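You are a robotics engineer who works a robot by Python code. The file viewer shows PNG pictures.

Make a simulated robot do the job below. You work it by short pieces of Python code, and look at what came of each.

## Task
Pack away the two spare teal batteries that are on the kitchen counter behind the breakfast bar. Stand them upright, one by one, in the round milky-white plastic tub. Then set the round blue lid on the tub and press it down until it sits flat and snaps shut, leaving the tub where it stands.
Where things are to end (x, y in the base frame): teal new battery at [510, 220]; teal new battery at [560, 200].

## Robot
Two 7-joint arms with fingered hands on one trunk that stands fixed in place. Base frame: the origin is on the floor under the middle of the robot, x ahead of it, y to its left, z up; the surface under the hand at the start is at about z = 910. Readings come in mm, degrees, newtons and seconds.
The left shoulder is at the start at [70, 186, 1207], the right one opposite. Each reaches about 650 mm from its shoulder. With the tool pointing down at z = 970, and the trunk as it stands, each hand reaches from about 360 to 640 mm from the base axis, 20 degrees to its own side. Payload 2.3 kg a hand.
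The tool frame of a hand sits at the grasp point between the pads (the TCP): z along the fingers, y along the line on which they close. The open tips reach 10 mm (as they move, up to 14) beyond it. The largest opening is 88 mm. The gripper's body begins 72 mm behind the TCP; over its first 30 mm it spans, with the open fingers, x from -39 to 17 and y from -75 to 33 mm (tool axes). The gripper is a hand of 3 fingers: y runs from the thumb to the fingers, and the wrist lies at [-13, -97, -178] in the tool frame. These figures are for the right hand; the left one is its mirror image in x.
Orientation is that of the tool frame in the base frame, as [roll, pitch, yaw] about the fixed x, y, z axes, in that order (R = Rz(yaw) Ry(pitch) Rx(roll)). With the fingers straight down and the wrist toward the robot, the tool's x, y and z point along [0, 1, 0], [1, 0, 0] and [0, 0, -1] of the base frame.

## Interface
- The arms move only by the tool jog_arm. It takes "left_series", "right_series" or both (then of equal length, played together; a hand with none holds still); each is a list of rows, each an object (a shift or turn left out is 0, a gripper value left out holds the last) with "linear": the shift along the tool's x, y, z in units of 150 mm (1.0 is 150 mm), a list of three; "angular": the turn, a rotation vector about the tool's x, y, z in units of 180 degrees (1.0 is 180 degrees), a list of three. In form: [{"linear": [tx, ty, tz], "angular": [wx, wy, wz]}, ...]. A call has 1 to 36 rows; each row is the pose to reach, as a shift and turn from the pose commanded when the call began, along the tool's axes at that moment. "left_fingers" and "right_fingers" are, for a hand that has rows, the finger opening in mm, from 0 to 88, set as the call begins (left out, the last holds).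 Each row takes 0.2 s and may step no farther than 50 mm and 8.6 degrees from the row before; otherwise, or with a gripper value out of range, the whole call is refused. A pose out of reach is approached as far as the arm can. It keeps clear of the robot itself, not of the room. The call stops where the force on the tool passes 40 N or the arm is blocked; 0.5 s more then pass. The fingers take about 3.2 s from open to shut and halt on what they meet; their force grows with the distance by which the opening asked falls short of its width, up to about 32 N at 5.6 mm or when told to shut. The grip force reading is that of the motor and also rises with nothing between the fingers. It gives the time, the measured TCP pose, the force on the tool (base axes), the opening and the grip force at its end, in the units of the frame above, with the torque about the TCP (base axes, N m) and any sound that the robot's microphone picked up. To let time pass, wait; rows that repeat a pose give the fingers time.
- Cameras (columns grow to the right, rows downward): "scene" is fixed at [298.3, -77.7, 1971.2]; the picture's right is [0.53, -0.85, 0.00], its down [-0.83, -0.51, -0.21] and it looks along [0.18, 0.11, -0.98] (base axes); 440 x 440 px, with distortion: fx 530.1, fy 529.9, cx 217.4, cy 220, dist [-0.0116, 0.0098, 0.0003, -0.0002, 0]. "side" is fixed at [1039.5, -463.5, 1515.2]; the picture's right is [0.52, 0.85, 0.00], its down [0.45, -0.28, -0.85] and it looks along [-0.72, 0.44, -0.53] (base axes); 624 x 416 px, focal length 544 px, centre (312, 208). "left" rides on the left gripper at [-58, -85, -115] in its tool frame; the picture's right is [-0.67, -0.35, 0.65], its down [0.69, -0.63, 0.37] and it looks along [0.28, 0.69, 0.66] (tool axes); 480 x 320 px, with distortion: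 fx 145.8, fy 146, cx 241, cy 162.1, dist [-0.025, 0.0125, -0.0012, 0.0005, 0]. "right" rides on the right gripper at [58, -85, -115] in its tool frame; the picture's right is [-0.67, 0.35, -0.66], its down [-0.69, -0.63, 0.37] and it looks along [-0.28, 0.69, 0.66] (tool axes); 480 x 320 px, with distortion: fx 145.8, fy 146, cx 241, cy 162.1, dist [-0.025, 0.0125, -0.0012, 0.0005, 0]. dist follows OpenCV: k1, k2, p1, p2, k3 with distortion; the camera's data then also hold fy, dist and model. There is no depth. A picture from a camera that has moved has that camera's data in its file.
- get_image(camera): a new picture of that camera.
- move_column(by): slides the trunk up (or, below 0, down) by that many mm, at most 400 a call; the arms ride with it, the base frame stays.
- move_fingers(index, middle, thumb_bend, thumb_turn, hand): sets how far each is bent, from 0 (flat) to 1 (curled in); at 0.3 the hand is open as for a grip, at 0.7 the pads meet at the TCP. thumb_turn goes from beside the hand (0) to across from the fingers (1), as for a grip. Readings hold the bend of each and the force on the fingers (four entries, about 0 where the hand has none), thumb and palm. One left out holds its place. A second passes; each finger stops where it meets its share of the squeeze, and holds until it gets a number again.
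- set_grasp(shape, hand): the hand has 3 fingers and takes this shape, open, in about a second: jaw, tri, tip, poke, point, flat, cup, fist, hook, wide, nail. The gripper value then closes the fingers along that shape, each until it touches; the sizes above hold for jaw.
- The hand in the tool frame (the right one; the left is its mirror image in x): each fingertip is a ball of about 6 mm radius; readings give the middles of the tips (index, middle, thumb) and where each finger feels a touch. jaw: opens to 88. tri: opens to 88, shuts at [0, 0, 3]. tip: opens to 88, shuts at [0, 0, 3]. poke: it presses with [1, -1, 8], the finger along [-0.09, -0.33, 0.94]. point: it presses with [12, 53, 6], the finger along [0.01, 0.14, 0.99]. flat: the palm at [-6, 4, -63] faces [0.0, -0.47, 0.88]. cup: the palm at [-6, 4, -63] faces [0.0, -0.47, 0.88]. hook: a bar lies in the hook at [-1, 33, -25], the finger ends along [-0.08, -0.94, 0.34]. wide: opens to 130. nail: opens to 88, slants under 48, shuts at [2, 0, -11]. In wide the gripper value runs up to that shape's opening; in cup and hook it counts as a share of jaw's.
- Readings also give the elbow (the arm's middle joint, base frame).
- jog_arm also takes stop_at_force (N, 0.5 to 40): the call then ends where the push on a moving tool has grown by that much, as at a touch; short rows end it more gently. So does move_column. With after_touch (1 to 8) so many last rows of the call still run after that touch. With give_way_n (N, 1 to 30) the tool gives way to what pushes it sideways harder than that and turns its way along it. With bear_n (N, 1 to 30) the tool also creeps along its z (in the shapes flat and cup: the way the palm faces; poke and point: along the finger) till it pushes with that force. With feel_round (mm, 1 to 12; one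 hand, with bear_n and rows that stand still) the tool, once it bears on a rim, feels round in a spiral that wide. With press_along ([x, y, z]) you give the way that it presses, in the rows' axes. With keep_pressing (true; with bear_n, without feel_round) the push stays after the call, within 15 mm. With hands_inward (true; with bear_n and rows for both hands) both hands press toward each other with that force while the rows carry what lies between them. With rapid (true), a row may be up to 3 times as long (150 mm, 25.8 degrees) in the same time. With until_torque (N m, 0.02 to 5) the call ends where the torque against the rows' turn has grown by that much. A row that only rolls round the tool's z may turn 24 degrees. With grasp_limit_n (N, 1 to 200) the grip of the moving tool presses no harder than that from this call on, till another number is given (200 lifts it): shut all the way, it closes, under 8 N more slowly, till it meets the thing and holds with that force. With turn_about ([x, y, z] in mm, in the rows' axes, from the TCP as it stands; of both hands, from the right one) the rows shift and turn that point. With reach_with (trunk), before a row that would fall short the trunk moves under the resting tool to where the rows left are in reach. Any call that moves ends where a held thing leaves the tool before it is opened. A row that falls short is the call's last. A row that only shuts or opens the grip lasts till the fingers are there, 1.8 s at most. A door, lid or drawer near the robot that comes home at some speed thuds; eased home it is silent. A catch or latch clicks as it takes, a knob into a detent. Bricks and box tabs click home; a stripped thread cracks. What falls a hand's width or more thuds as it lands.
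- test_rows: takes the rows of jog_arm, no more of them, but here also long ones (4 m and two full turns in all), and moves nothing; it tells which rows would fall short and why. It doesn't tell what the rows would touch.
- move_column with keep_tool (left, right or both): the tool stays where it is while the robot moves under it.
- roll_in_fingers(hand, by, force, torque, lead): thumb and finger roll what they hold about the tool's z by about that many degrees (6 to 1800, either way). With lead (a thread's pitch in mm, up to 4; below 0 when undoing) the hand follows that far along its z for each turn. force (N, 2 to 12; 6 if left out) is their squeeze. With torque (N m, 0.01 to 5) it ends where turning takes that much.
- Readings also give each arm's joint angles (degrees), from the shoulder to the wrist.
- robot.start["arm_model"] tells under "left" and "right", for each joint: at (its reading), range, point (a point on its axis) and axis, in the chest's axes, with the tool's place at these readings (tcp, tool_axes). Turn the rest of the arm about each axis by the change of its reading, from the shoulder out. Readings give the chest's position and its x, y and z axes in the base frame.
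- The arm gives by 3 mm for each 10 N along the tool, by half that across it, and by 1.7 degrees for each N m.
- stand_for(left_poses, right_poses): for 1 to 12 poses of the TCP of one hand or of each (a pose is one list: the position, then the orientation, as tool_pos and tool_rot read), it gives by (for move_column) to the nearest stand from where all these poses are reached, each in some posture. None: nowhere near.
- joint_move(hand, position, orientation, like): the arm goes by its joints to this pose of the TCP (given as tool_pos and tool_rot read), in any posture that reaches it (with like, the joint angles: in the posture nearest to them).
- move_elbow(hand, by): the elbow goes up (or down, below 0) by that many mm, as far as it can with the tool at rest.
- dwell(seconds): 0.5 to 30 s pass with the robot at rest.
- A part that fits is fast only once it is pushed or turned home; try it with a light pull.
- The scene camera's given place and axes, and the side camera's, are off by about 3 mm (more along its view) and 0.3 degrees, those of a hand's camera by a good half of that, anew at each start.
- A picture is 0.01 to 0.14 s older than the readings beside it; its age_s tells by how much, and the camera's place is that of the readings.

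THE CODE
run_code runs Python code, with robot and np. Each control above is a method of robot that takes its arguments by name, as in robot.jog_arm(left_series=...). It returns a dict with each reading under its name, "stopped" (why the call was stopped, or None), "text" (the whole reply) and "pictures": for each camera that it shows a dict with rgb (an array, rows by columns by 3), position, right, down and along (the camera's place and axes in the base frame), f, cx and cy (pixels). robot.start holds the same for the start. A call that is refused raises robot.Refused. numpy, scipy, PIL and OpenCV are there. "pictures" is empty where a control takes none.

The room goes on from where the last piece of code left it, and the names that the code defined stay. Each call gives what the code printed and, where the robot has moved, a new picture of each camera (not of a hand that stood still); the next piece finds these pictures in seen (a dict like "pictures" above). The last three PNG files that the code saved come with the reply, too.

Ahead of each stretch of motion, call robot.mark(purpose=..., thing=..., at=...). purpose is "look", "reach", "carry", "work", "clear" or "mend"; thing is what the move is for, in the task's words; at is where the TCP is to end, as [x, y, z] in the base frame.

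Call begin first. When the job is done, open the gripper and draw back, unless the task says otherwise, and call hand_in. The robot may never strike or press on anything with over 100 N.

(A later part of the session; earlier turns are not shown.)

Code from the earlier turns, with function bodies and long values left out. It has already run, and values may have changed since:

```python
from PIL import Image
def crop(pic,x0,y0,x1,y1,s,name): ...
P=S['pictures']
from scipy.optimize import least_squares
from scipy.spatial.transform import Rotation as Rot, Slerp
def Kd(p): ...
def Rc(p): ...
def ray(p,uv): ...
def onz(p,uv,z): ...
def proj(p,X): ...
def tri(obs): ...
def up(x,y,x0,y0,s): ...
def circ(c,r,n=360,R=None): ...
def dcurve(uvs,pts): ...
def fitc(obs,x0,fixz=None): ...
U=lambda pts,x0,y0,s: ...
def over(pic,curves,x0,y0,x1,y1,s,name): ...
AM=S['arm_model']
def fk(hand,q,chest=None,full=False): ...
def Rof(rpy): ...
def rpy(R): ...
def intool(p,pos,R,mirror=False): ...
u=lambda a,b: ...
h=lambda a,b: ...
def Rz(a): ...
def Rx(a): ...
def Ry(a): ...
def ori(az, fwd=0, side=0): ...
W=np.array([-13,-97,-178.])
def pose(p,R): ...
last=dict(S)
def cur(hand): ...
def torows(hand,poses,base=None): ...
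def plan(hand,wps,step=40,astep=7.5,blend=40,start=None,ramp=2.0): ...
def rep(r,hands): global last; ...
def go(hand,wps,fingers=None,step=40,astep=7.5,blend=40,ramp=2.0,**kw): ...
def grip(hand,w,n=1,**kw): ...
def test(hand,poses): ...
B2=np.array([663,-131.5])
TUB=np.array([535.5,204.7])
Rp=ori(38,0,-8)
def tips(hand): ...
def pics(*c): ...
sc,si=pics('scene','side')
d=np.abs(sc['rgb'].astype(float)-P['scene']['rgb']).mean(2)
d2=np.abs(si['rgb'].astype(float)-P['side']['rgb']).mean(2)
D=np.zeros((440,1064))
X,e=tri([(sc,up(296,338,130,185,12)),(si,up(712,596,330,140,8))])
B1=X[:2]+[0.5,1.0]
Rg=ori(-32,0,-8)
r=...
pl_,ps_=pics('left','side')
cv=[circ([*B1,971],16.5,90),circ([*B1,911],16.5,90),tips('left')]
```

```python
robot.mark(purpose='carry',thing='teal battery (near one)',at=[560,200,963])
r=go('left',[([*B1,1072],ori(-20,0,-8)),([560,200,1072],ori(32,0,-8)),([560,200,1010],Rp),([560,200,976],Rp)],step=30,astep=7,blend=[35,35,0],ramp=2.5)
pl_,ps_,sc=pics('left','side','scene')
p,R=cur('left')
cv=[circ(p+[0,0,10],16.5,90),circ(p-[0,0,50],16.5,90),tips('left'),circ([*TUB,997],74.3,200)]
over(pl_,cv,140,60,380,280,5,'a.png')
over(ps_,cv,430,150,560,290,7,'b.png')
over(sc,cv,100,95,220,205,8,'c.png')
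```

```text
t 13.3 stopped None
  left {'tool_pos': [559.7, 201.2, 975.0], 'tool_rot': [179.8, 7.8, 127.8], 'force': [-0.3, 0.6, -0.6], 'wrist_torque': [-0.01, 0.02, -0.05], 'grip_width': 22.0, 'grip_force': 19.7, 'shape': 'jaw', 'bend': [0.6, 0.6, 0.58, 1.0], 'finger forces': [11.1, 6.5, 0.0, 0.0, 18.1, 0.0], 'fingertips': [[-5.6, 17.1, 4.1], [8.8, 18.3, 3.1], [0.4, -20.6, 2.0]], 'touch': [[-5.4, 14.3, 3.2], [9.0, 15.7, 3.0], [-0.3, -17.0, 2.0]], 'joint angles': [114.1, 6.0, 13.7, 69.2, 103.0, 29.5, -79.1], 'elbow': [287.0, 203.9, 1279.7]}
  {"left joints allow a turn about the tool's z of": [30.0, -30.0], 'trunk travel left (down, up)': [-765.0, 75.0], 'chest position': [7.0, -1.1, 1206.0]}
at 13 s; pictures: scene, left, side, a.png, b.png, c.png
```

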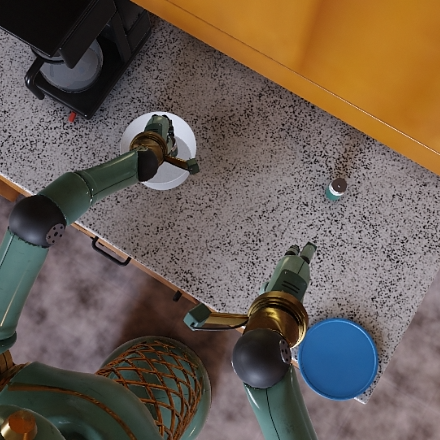

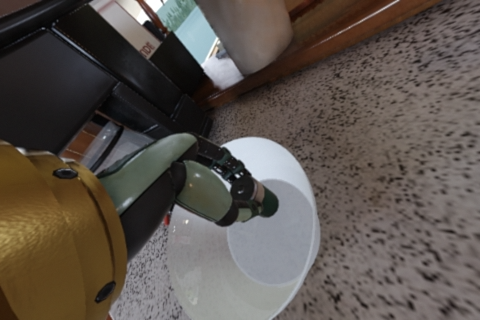

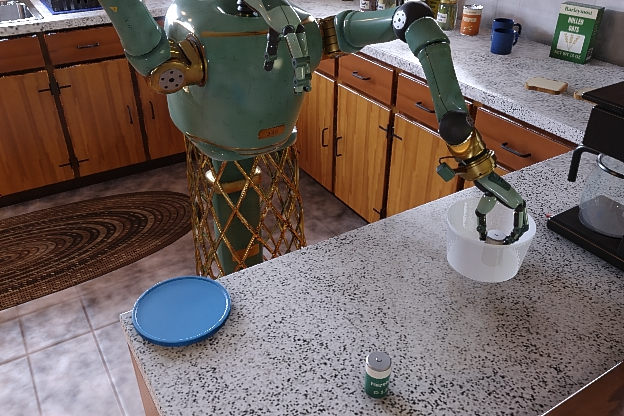

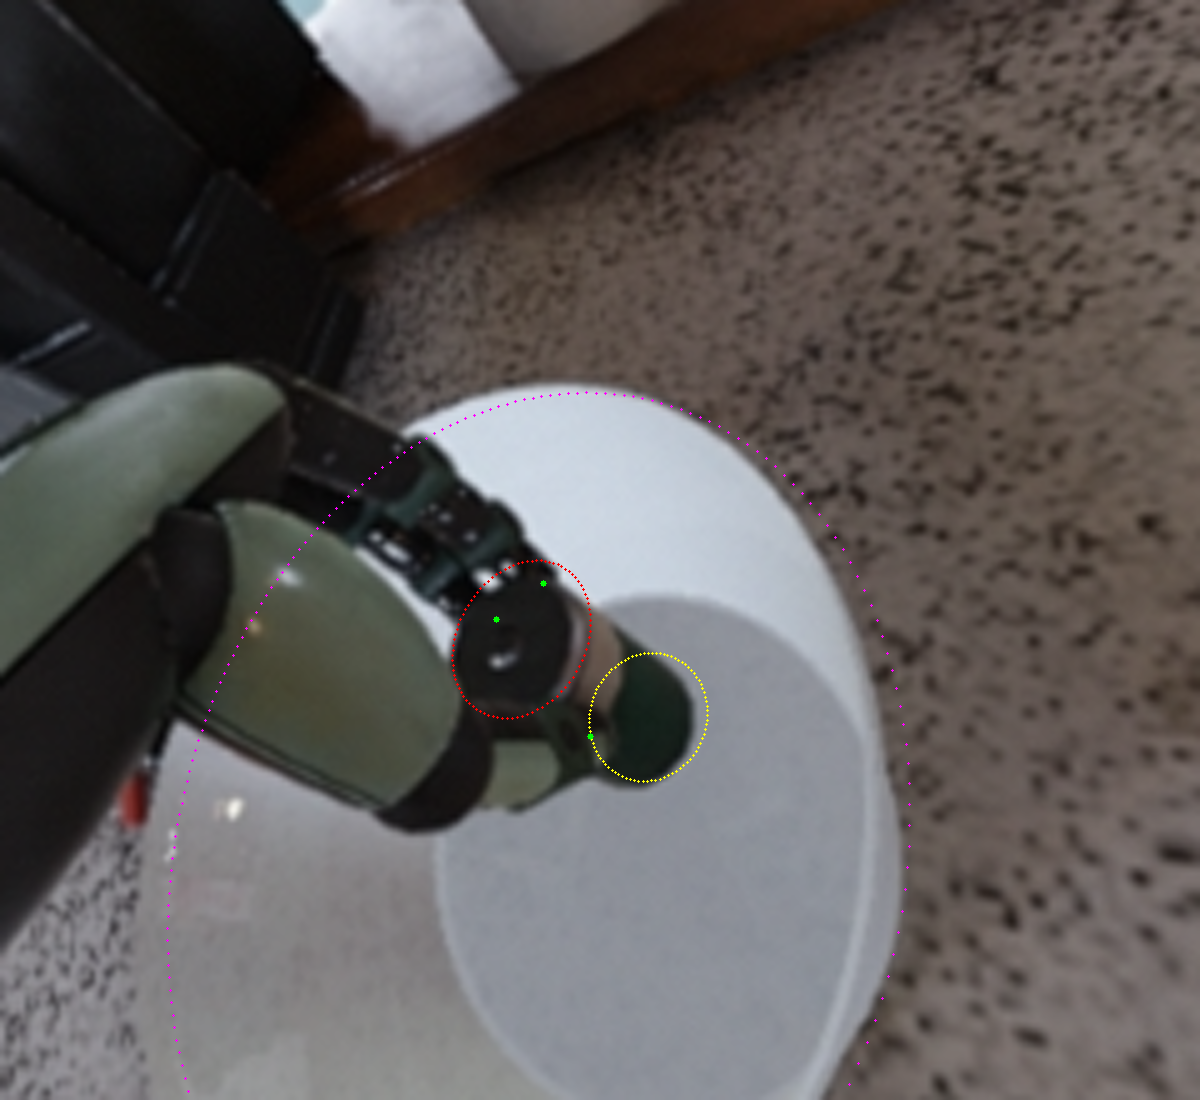

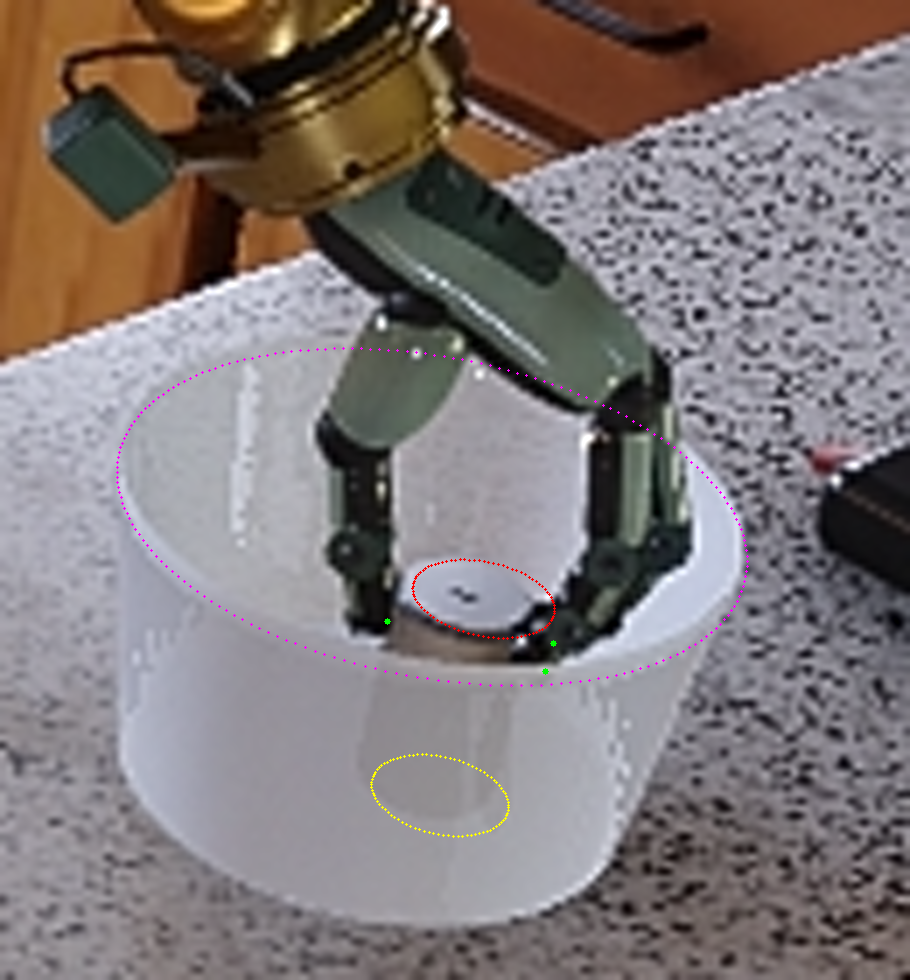

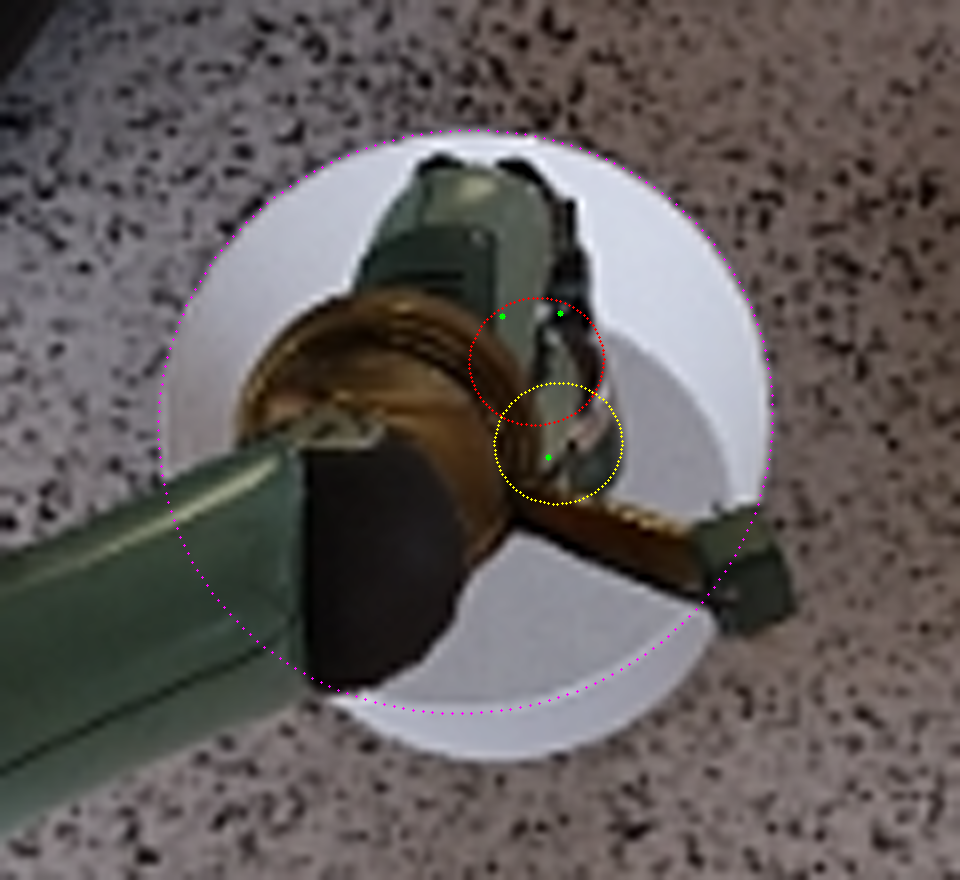

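```python
p,R=cur('left')
r=go('left',[([560,201,957],Rp)],step=2.5,ramp=0.5,stop_at_force=2.5)
print(r['text'])
```

```text
t 15.2 stopped stopped in row 7 (left hand): the force on the tool changed by as much as was asked; the commanded pose now lies on the row's line, as far along as the tool got
  left {'tool_pos': [559.2, 199.6, 965.4], 'tool_rot': [-179.8, 8.1, 127.8], 'force': [-0.2, -0.5, -0.2], 'wrist_torque': [-0.01, -0.04, 0.0], 'grip_width': 22.1, 'grip_force': 20.0, 'shape': 'jaw', 'bend': [0.6, 0.6, 0.57, 1.0], 'finger forces': [12.8, 6.4, 0.0, 0.0, 19.8, 0.0], 'fingertips': [[-7.8, 17.1, 4.0], [8.8, 18.3, 3.1], [0.4, -20.6, 2.0]], 'touch': [[-4.8, 15.1, 2.6], [7.1, 15.9, 3.4], [0.4, -15.6, 1.7]], 'joint angles': [112.4, 5.8, 13.1, 68.5, 101.7, 28.2, -77.1], 'elbow': [288.3, 204.1, 1270.4]}
  {"left joints allow a turn about the tool's z of": [30.0, -30.0], 'trunk travel left (down, up)': [-764.0, 76.0], 'chest position': [6.9, -1.4, 1206.0], 'stopped in row 7 (left hand)': "the force on the tool changed by as much as was asked; the commanded pose now lies on the row's line, as far along as the tool got"}
clock: 15.2
left_tool_pos: [559.2, 199.6, 965.4]
left_tool_rot: [-179.8, 8.1, 127.8]
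left_force: [-0.2, -0.5, -0.2]
left_wrist_torque: [-0.01, -0.04, 0.0]
left_grip_width: 22.1
left_grip_force: 20.0
left_shape: jaw
left_bend: [0.6, 0.6, 0.57, 1.0]
left_finger forces: [12.8, 6.4, 0.0, 0.0, 19.8, 0.0]
left_fingertips: [[-7.8, 17.1, 4.0], [8.8, 18.3, 3.1], [0.4, -20.6, 2.0]]
left_touch: [[-4.8, 15.1, 2.6], [7.1, 15.9, 3.4], [0.4, -15.6, 1.7]]
left_joint angles: [112.4, 5.8, 13.1, 68.5, 101.7, 28.2, -77.1]
left_elbow: [288.3, 204.1, 1270.4]
right_tool_pos: [399.6, -113.6, 1267.7]
right_tool_rot: [-179.8, 0.0, 90.0]
right_force: [-0.2, 0.1, 0.7]
right_wrist_torque: [0.04, -0.04, 0.02]
right_grip_width: 88.0
right_grip_force: 0.0
right_shape: jaw
right_bend: [0.3, 0.3, 0.3, 0.97]
right_finger forces: [0.1, 0.0, 0.0, 0.0, 0.1, 0.0]
right_fingertips: [[4.9, 48.7, 2.0], [-9.3, 49.6, 3.4], [0.1, -50.1, 0.7]]
right_joint angles: [158.1, 29.3, 59.8, 93.8, 116.6, 75.9, -126.1]
right_elbow: [161.0, -279.3, 1396.4]
left joints allow a turn about the tool's z of: [30.0, -30.0]
trunk travel left (down, up): [-764.0, 76.0]
chest position: [6.9, -1.4, 1206.0]
chest axes: [[1.0, 0.0, -0.0056], [0.0, 1.0, 0.0002], [0.0056, -0.0002, 1.0]]
stopped in row 7 (left hand): the force on the tool changed by as much as was asked; the commanded pose now lies on the row's line, as far along as the tool got
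at 15 s; pictures: scene, left, side
```

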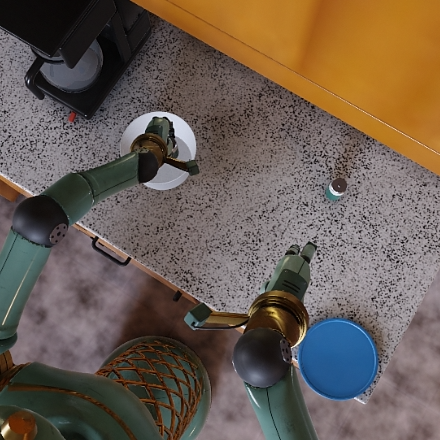

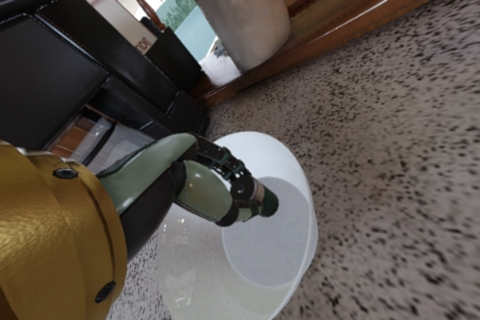

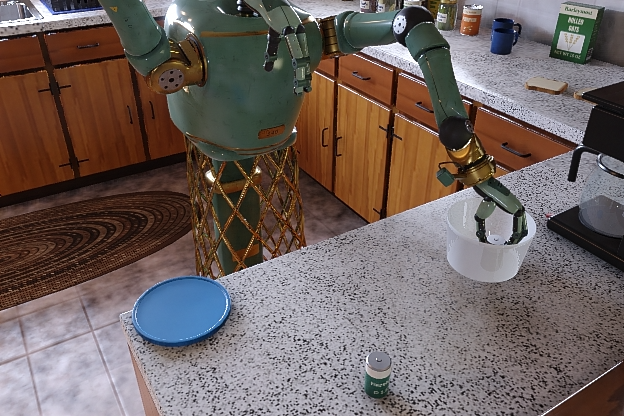

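```python
robot.mark(purpose='clear',thing='teal battery (near one)',at=[450,190,1190])
r=grip('left',40)
p,R=cur('left')
if max(r['left_finger forces'])<1:
    r=go('left',[([p[0],p[1],1045],Rp),([450,190,1190],ori(0,0,-8))],step=32,blend=35,ramp=3)
sc,si=pics('scene','side')
cv=[circ([560,200,975],16.5,90),circ([560,200,915],16.5,90),circ([*TUB,997],74.3,200)]
over(si,cv,430,180,560,290,7,'b.png')
over(sc,cv,100,95,220,205,8,'c.png')
```

```text
t 16.4 stopped None
  left {'tool_pos': [559.4, 199.6, 965.1], 'tool_rot': [-179.8, 8.1, 127.8], 'force': [0.1, 0.6, 0.7], 'mean force': [0.2, 0.0, -0.09], 'wrist_torque': [0.01, 0.03, 0.02], 'grip_width': 39.1, 'grip_force': 0.1, 'shape': 'jaw', 'bend': [0.51, 0.52, 0.53, 1.0], 'finger forces': [0.1, 0.1, 0.0, 0.0, 0.0, 0.0], 'fingertips': [[-6.4, 26.4, 4.1], [8.5, 26.3, 3.6], [-0.4, -26.7, 1.3]], 'joint angles': [112.2, 5.8, 13.3, 68.2, 101.9, 28.3, -77.4], 'elbow': [291.0, 207.0, 1269.3]}
  {"left joints allow a turn about the tool's z of": [30.0, -30.0], 'trunk travel left (down, up)': [-764.0, 76.0], 'chest position': [6.7, -1.3, 1206.0]}
t 20.0 stopped None
  left {'tool_pos': [450.6, 192.6, 1189.2], 'tool_rot': [180.0, 7.9, 90.1], 'force': [0.1, 0.0, 0.0], 'wrist_torque': [0.01, -0.02, -0.02], 'grip_width': 39.2, 'grip_force': 0.1, 'shape': 'jaw', 'bend': [0.52, 0.52, 0.51, 1.0], 'finger forces': [0.1, 0.1, 0.0, 0.1, 0.1, 0.1], 'fingertips': [[-5.0, 26.0, 3.8], [8.8, 24.8, 3.8], [-0.4, -26.7, 1.3]], 'joint angles': [157.1, 40.3, 34.3, 98.5, 117.4, 50.2, -138.7], 'elbow': [159.0, 323.9, 1367.1]}
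  {"left joints allow a turn about the tool's z of": [20.0, -110.0], 'trunk travel left (down, up)': [-764.0, 76.0], 'chest position': [5.0, 0.9, 1206.6]}
at 20 s; pictures: scene, left, side, b.png, c.png
```

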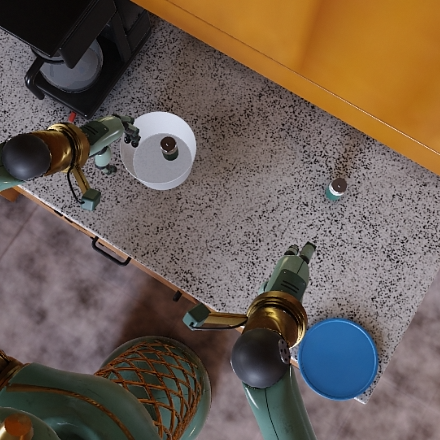

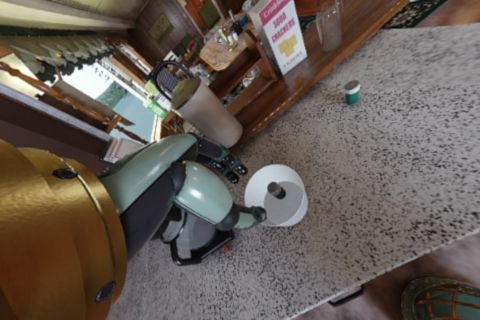

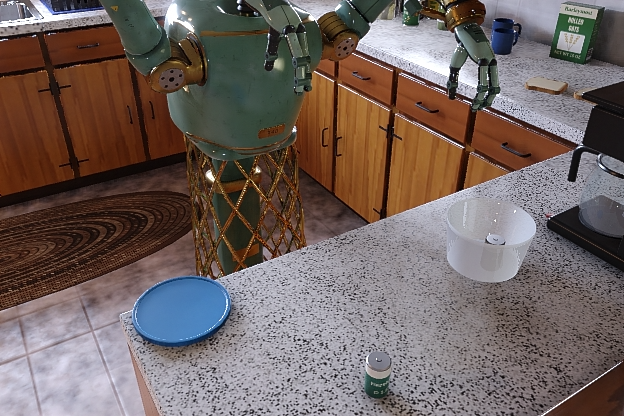

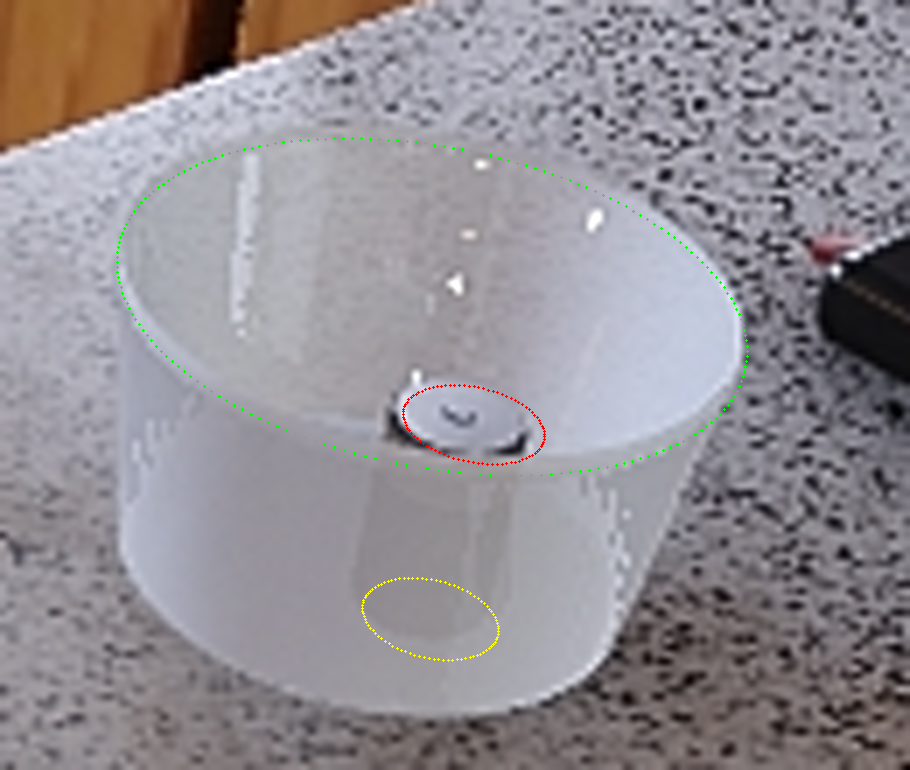

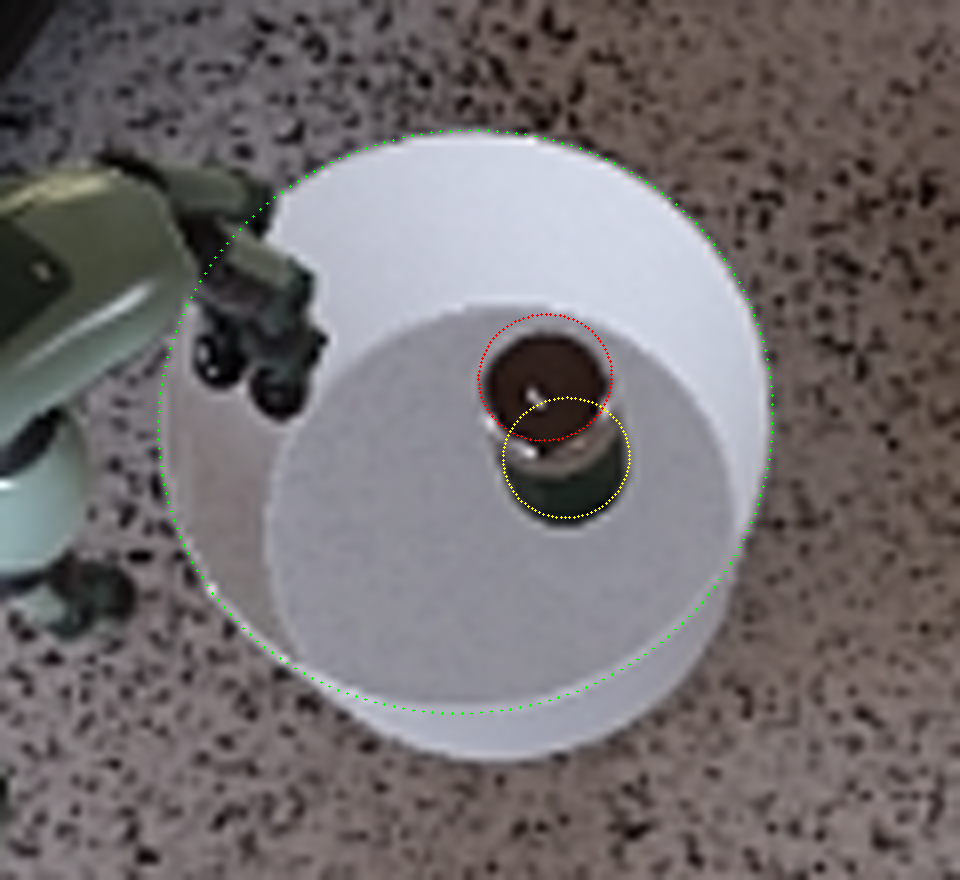

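```python
def ik(hand,p,R,q0,chest,w=0.02):
    lo,hi=np.array(AM[hand]['range']).T
    def f(q):
        a,B=fk(hand,q,chest); return np.r_[a-p,np.degrees(Rot.from_matrix(B@R.T).as_rotvec())*3,w*(q-q0)]
    r=least_squares(f,np.clip(q0,lo+2.1,hi-2.1),bounds=(lo+2,hi-2))
    return r.x,np.linalg.norm(r.fun[:6]),fk(hand,r.x,chest,True)[2][3]
def palmup(az,pitch=0):
    # tool z horizontal along az, fingers (tool +y) underneath; pitch>0 points the tool down
    return Rz(az)@Ry(pitch)@np.array([[0,0,1],[-1,0,0],[0,-1,0.]])
REL=np.array([500,40.])
for fwd,side in [(0,55),(0,60),(0,65),(0,70),(5,55),(5,60)]:
    w=ori(0,fwd,side)@W; d=np.array([70.6,-186.1])-B2
    az=np.degrees(np.arctan2(d[1],d[0])-np.arctan2(w[1],w[0]))
    print(fwd,side,round(az),robot.stand_for(right_poses=[pose([*B2,948],ori(az,fwd,side))]).get('by'))
print('lid',[robot.stand_for(right_poses=[pose([312,-301,917],palmup(a))]).get('by') for a in (-20,0,15,30)])
print('lid on tub',[robot.stand_for(right_poses=[pose([*(TUB-80*np.array([np.cos(np.radians(a)),np.sin(np.radians(a))])),1005],palmup(a))]).get('by') for a in (0,20,40,60)])
ch=[5,0,1076]
q=np.array(last['right_joint angles'])
seq=[([620,-150,975],ori(-54,0,62)),([*B2,948],ori(-54,0,62)),([*REL,948],ori(-35,0,62)),([440,-60,990],ori(-45,0,70)),([280,-300,980],palmup(15)),([312,-301,917],palmup(10)),([312,-301,1040],palmup(10)),([475,153,1030],palmup(40))]
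st=(cur('right')[0]-[0,0,130],cur('right')[1])
for wp in seq:
    for p,R in plan('right',[wp],start=st,ramp=0.1,step=60,astep=15):
        q,e,el=ik('right',p,R,q,ch)
    st=(np.array(wp[0],float),wp[1]); print(np.round(q),round(e,1),np.round(el))
print('alts')
rng=np.random.default_rng(0); lo,hi=np.array(AM['right']['range']).T
for wp in (seq[1],seq[5]):
    for i in range(10):
        q,e,el=ik('right',np.array(wp[0],float),wp[1],rng.uniform(lo,hi)*.6,ch,0.005)
        if e<1: print(np.round(q),np.round(el))
    print()
```

```text
0 55 -52 -200.0
0 60 -54 -200.0
0 65 -55 -200.0
0 70 -55 -200.0
5 55 -50 -200.0
5 60 -52 -200.0
lid [0.0, 0.0, 0.0, 0.0]
lid on tub [None, -100.0, -100.0, -100.0]
[104.  32.  60.  82.  27.  45. -11.] 0.0 [ 272. -291. 1114.]
[ 95.  19.  60.  57.  31.  35. -14.] 0.0 [ 294. -241. 1085.]
[100.  16.  65. 106.  18.  66.  -1.] 0.0 [ 295. -231. 1104.]
[104.  38.  63. 139.  10.  87.   8.] 0.0 [ 260. -311. 1114.]
[ 71. 143.  95. 142. 135.  30. -48.] 23.6 [ -89. -342. 1133.]
[ 51. 124.  86. 142. 138.  -7. -58.] 18.8 [ -16. -389. 1143.]
[ 53. 145. 127. 142. 141.  26. -25.] 18.1 [ -62. -333. 1194.]
[ 90.  -2. 102.  86.  49.  66.  52.] 0.0 [ 298. -157. 1082.]
alts
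[ 64.  15. 134.  57.   6.  46. -63.] [ 280. -229.  990.]
[ 71.  20. 115.  57.  13.  45. -50.] [ 284. -244. 1013.]
[  93.   20.   66.   57. -151.  -36.  162.] [ 293. -244. 1078.]
[ 93.  20.  65.  57.  29.  36. -17.] [ 293. -244. 1079.]
[ 75.  21. 105.  57.  17.  44. -44.] [ 286. -248. 1025.]
[ 109.   -9.   -5.   57. -153.  -16. -123.] [ 292. -155. 1129.]
[ 109.  -12.  -12.   57. -159.  -14. -110.] [ 291. -144. 1127.]
[ 93.  20.  66.  57.  29.  37. -18.] [ 293. -244. 1077.]
at 20 s; pictures: scene, side
```

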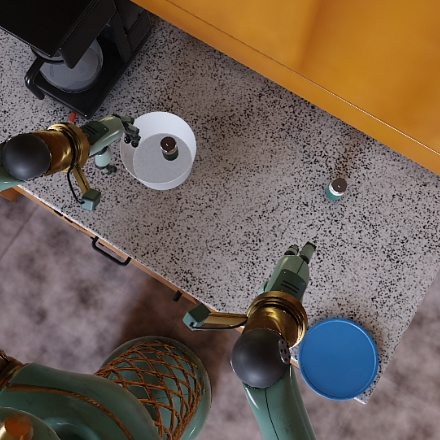

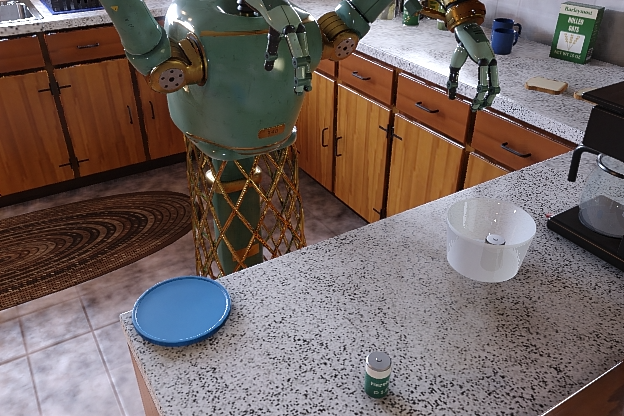

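```python
R2=ori(-54,0,62); G2=np.array([*B2,950.]); pre2=G2-55*R2[:,2]
robot.mark(purpose='reach',thing='teal battery (far one)',at=[float(x) for x in G2])
r=rep(robot.move_column(by=-130),['left','right'])
test('right',[(G2-110*R2[:,2]+[0,0,10],ori(-50,0,56)),(pre2,R2),(G2,R2),(G2+[0,0,30],R2),([*REL,980],ori(-35,0,62)),([*REL,950],ori(-35,0,62))])
test('left',[([*REL,1010],ori(0,0,-8)),([*REL,960],ori(0,0,-8)),([*REL,1072],ori(0,0,-8)),([510,220,1072],Rp),([510,220,964],Rp)])
```

```text
t 22.1 stopped None
  left {'tool_pos': [449.8, 190.1, 1059.4], 'tool_rot': [180.0, 7.9, 90.1], 'force': [0.1, 0.5, 0.8], 'wrist_torque': [0.02, -0.01, 0.04], 'grip_width': 39.2, 'grip_force': 0.1, 'shape': 'jaw', 'bend': [0.52, 0.52, 0.51, 1.0], 'finger forces': [0.0, 0.0, 0.0, 0.0, 0.0, 0.0], 'fingertips': [[-5.0, 26.0, 3.8], [8.8, 24.8, 3.8], [-0.4, -26.7, 1.3]], 'joint angles': [157.5, 39.6, 33.6, 98.3, 118.2, 49.7, -139.1], 'elbow': [157.9, 320.0, 1238.6]}
  right {'tool_pos': [398.8, -110.8, 1138.0], 'tool_rot': [-179.9, 0.0, 90.0], 'force': [0.7, -0.2, -0.3], 'wrist_torque': [0.01, -0.02, -0.02], 'grip_width': 88.0, 'grip_force': 0.1, 'shape': 'jaw', 'bend': [0.3, 0.3, 0.3, 0.97], 'finger forces': [0.0, 0.0, 0.0, 0.0, 0.1, 0.1], 'fingertips': [[4.9, 48.7, 2.0], [-9.3, 49.6, 3.4], [0.1, -50.1, 0.7]], 'joint angles': [157.9, 29.2, 59.7, 93.5, 116.5, 75.8, -126.3], 'elbow': [162.9, -278.8, 1266.0]}
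  {'trunk travel left (down, up)': [-634.0, 206.0], 'chest position': [3.2, 0.4, 1077.2]}
every row is in reach
right fingertips at the last pose, as now bent (base frame): [[540.0, 14.0, 953.0], [538.0, 8.0, 940.0], [457.0, 68.0, 949.0]]
every row is in reach
left fingertips at the last pose, as now bent (base frame): [[535.0, 232.0, 960.0], [525.0, 243.0, 958.0], [490.0, 204.0, 962.0]]
at 22 s; pictures: scene, right, left, side
```

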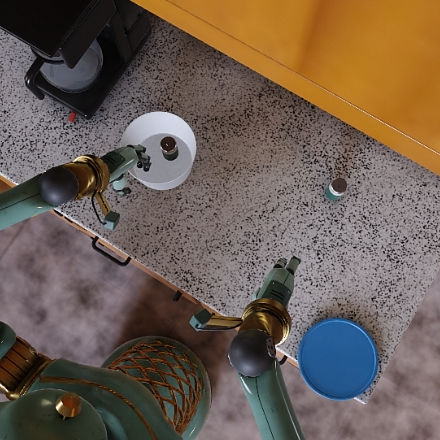

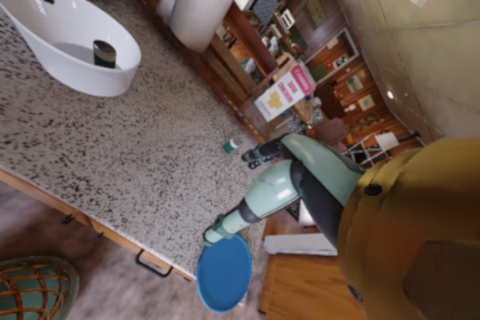

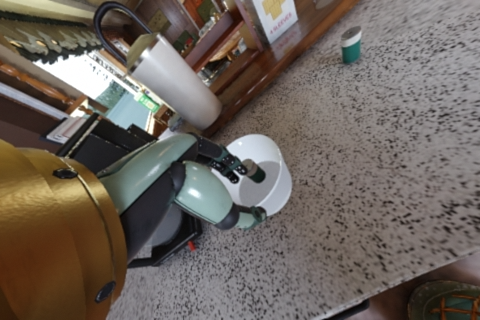

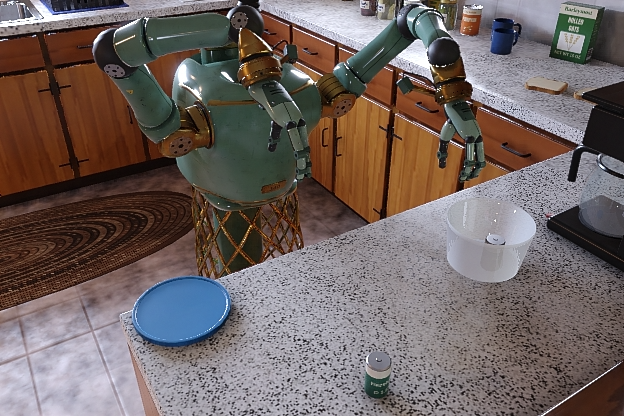

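```python
r=go('right',[(G2-110*R2[:,2]+[0,0,10],ori(-50,0,56)),(pre2,R2)],fingers=60,step=36,blend=40,ramp=3)
hr,si,sc=pics('right','side','scene')
print(tips('right'))
cv=[circ([*B2,971],16.5,90),circ([*B2,912],16.5,90),tips('right')]
over(hr,cv,120,100,320,280,5,'a.png')
over(si,cv,280,280,420,416,7,'b.png')
over(sc,cv,280,160,380,260,8,'c.png')
```

```text
t 26.0 stopped None
  right {'tool_pos': [622.8, -160.3, 974.9], 'tool_rot': [179.8, -62.0, 36.4], 'force': [1.6, 0.3, -0.8], 'wrist_torque': [-0.03, -0.01, 0.02], 'grip_width': 60.3, 'grip_force': 0.1, 'shape': 'jaw', 'bend': [0.43, 0.43, 0.43, 0.99], 'finger forces': [0.0, 0.1, 0.0, 0.0, 0.0, 0.0], 'fingertips': [[4.8, 35.4, 3.3], [-9.0, 36.1, 2.9], [0.1, -36.8, 3.3]], 'joint angles': [107.8, 33.0, 54.0, 83.6, 26.4, 42.5, -6.5], 'elbow': [264.1, -290.7, 1127.7]}
  {"right joints allow a turn about the tool's z of": [70.0, -100.0], 'trunk travel left (down, up)': [-634.0, 206.0], 'chest position': [6.0, 0.6, 1076.5]}
[[ 647.88494369 -185.80078556  977.64691389]
 [ 642.79882788 -190.41853348  965.65117172]
 [ 603.44345869 -128.86514544  973.37874161]]
at 26 s; pictures: scene, right, side, a.png, b.png, c.png
```

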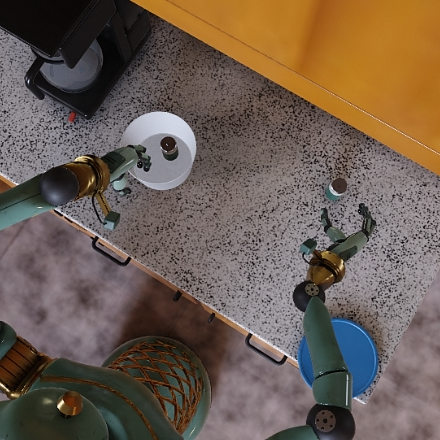

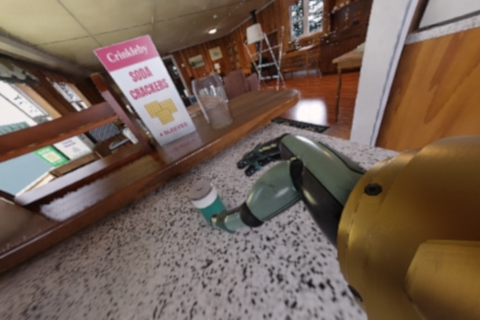

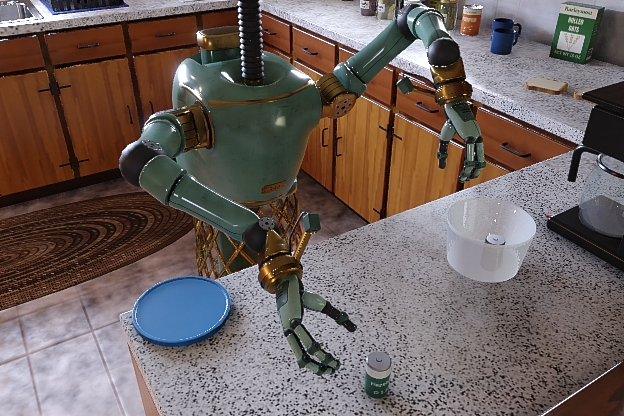

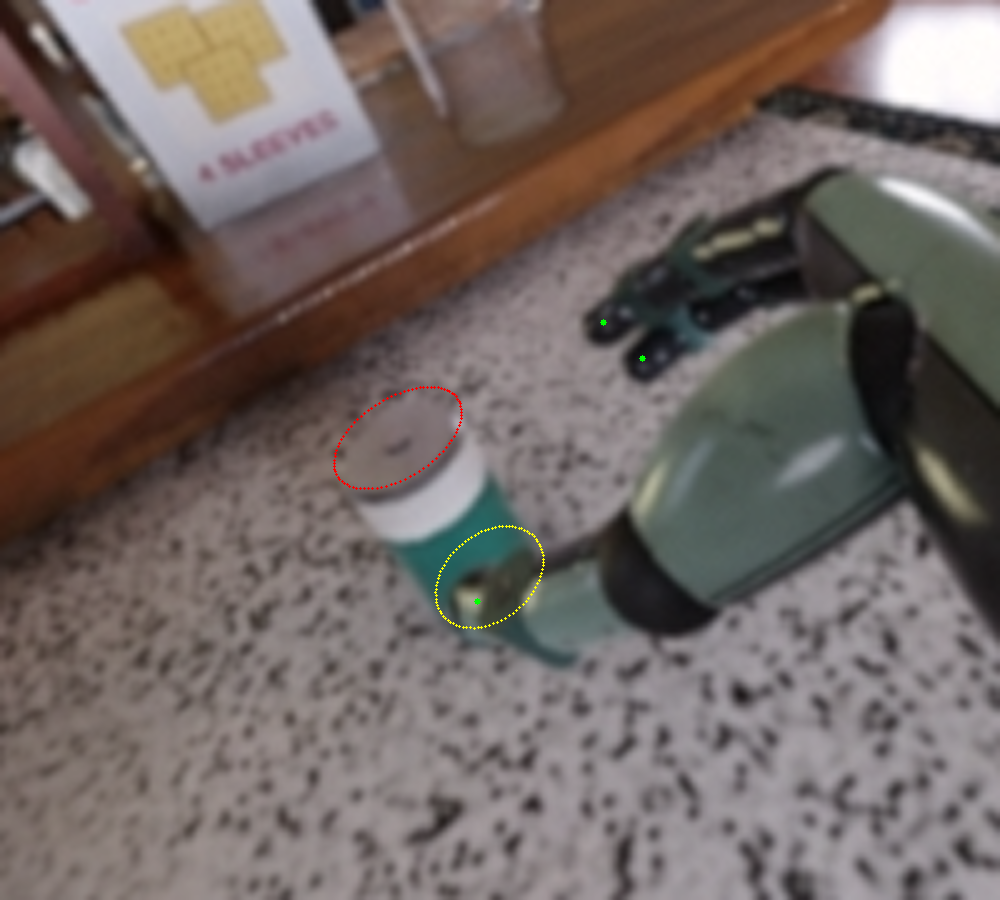

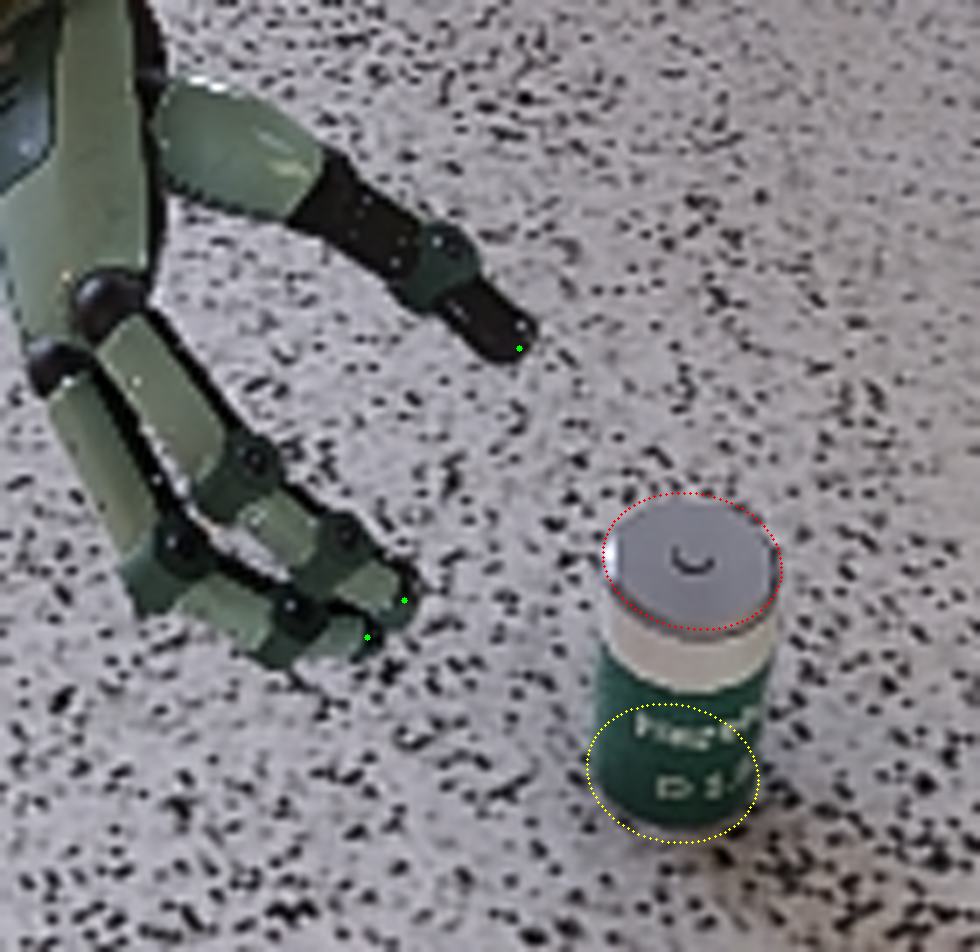

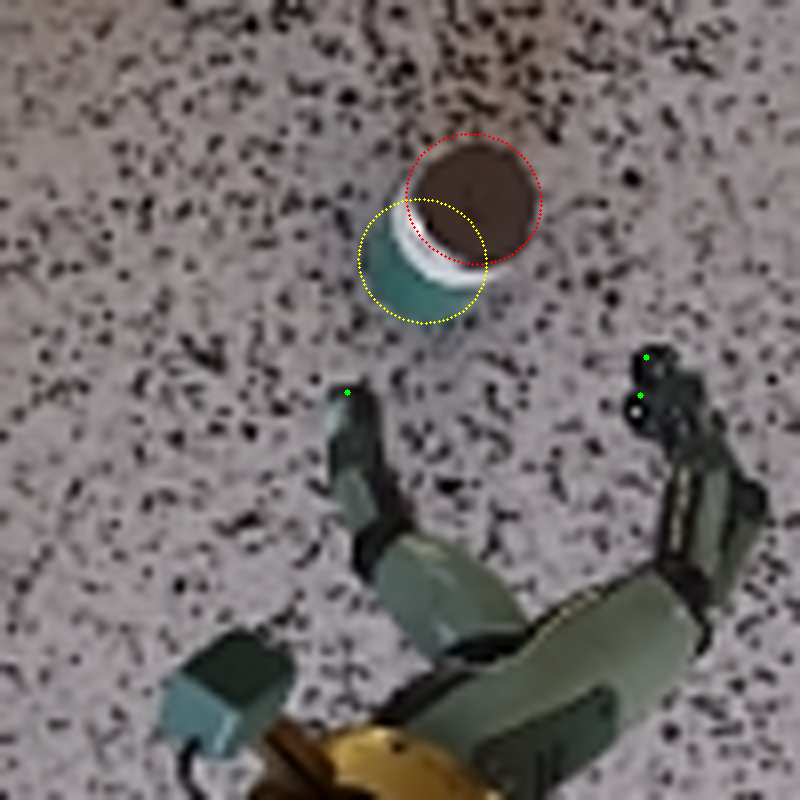

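```python
G2=np.array([663.3,-131.3,950.])
r=go('right',[(G2,R2)],fingers=50,step=18)
hr,si,sc=pics('right','side','scene')
a2=np.array([np.cos(np.radians(36)),np.sin(np.radians(36))])
print(tips('right'),(tips('right')[:,:2]-B2)@a2)
cv=[circ([*B2,971],16.5,90),circ([*B2,950],16.5,90),tips('right')]
over(hr,cv,140,100,320,260,6,'a.png')
over(si,cv,310,310,420,416,8,'b.png')
over(sc,cv,300,160,380,240,10,'c.png')
```

```text
t 28.3 stopped None
  right {'tool_pos': [661.9, -134.2, 950.3], 'tool_rot': [179.7, -61.9, 36.0], 'force': [-0.2, -1.6, -0.3], 'wrist_torque': [0.0, 0.01, -0.02], 'grip_width': 49.4, 'grip_force': 0.0, 'shape': 'jaw', 'bend': [0.47, 0.48, 0.47, 1.0], 'finger forces': [0.1, 0.0, 0.0, 0.0, 0.0, 0.1], 'fingertips': [[4.8, 31.1, 2.5], [-9.4, 31.4, 2.5], [0.3, -32.5, 2.6]], 'joint angles': [99.4, 19.3, 54.4, 61.3, 30.6, 35.8, -8.0], 'elbow': [288.8, -243.4, 1097.5]}
  {"right joints allow a turn about the tool's z of": [40.0, -70.0], 'trunk travel left (down, up)': [-634.0, 206.0], 'chest position': [6.2, 0.9, 1076.5]}
[[ 683.6845406  -156.82997197  953.43339425]
 [ 678.4487488  -161.00481269  940.90793261]
 [ 644.89648109 -106.39894823  949.25987242]] [ 1.8455609  -4.84419345  0.10797359]
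at 28 s; pictures: scene, right, side, a.png, b.png, c.png
```

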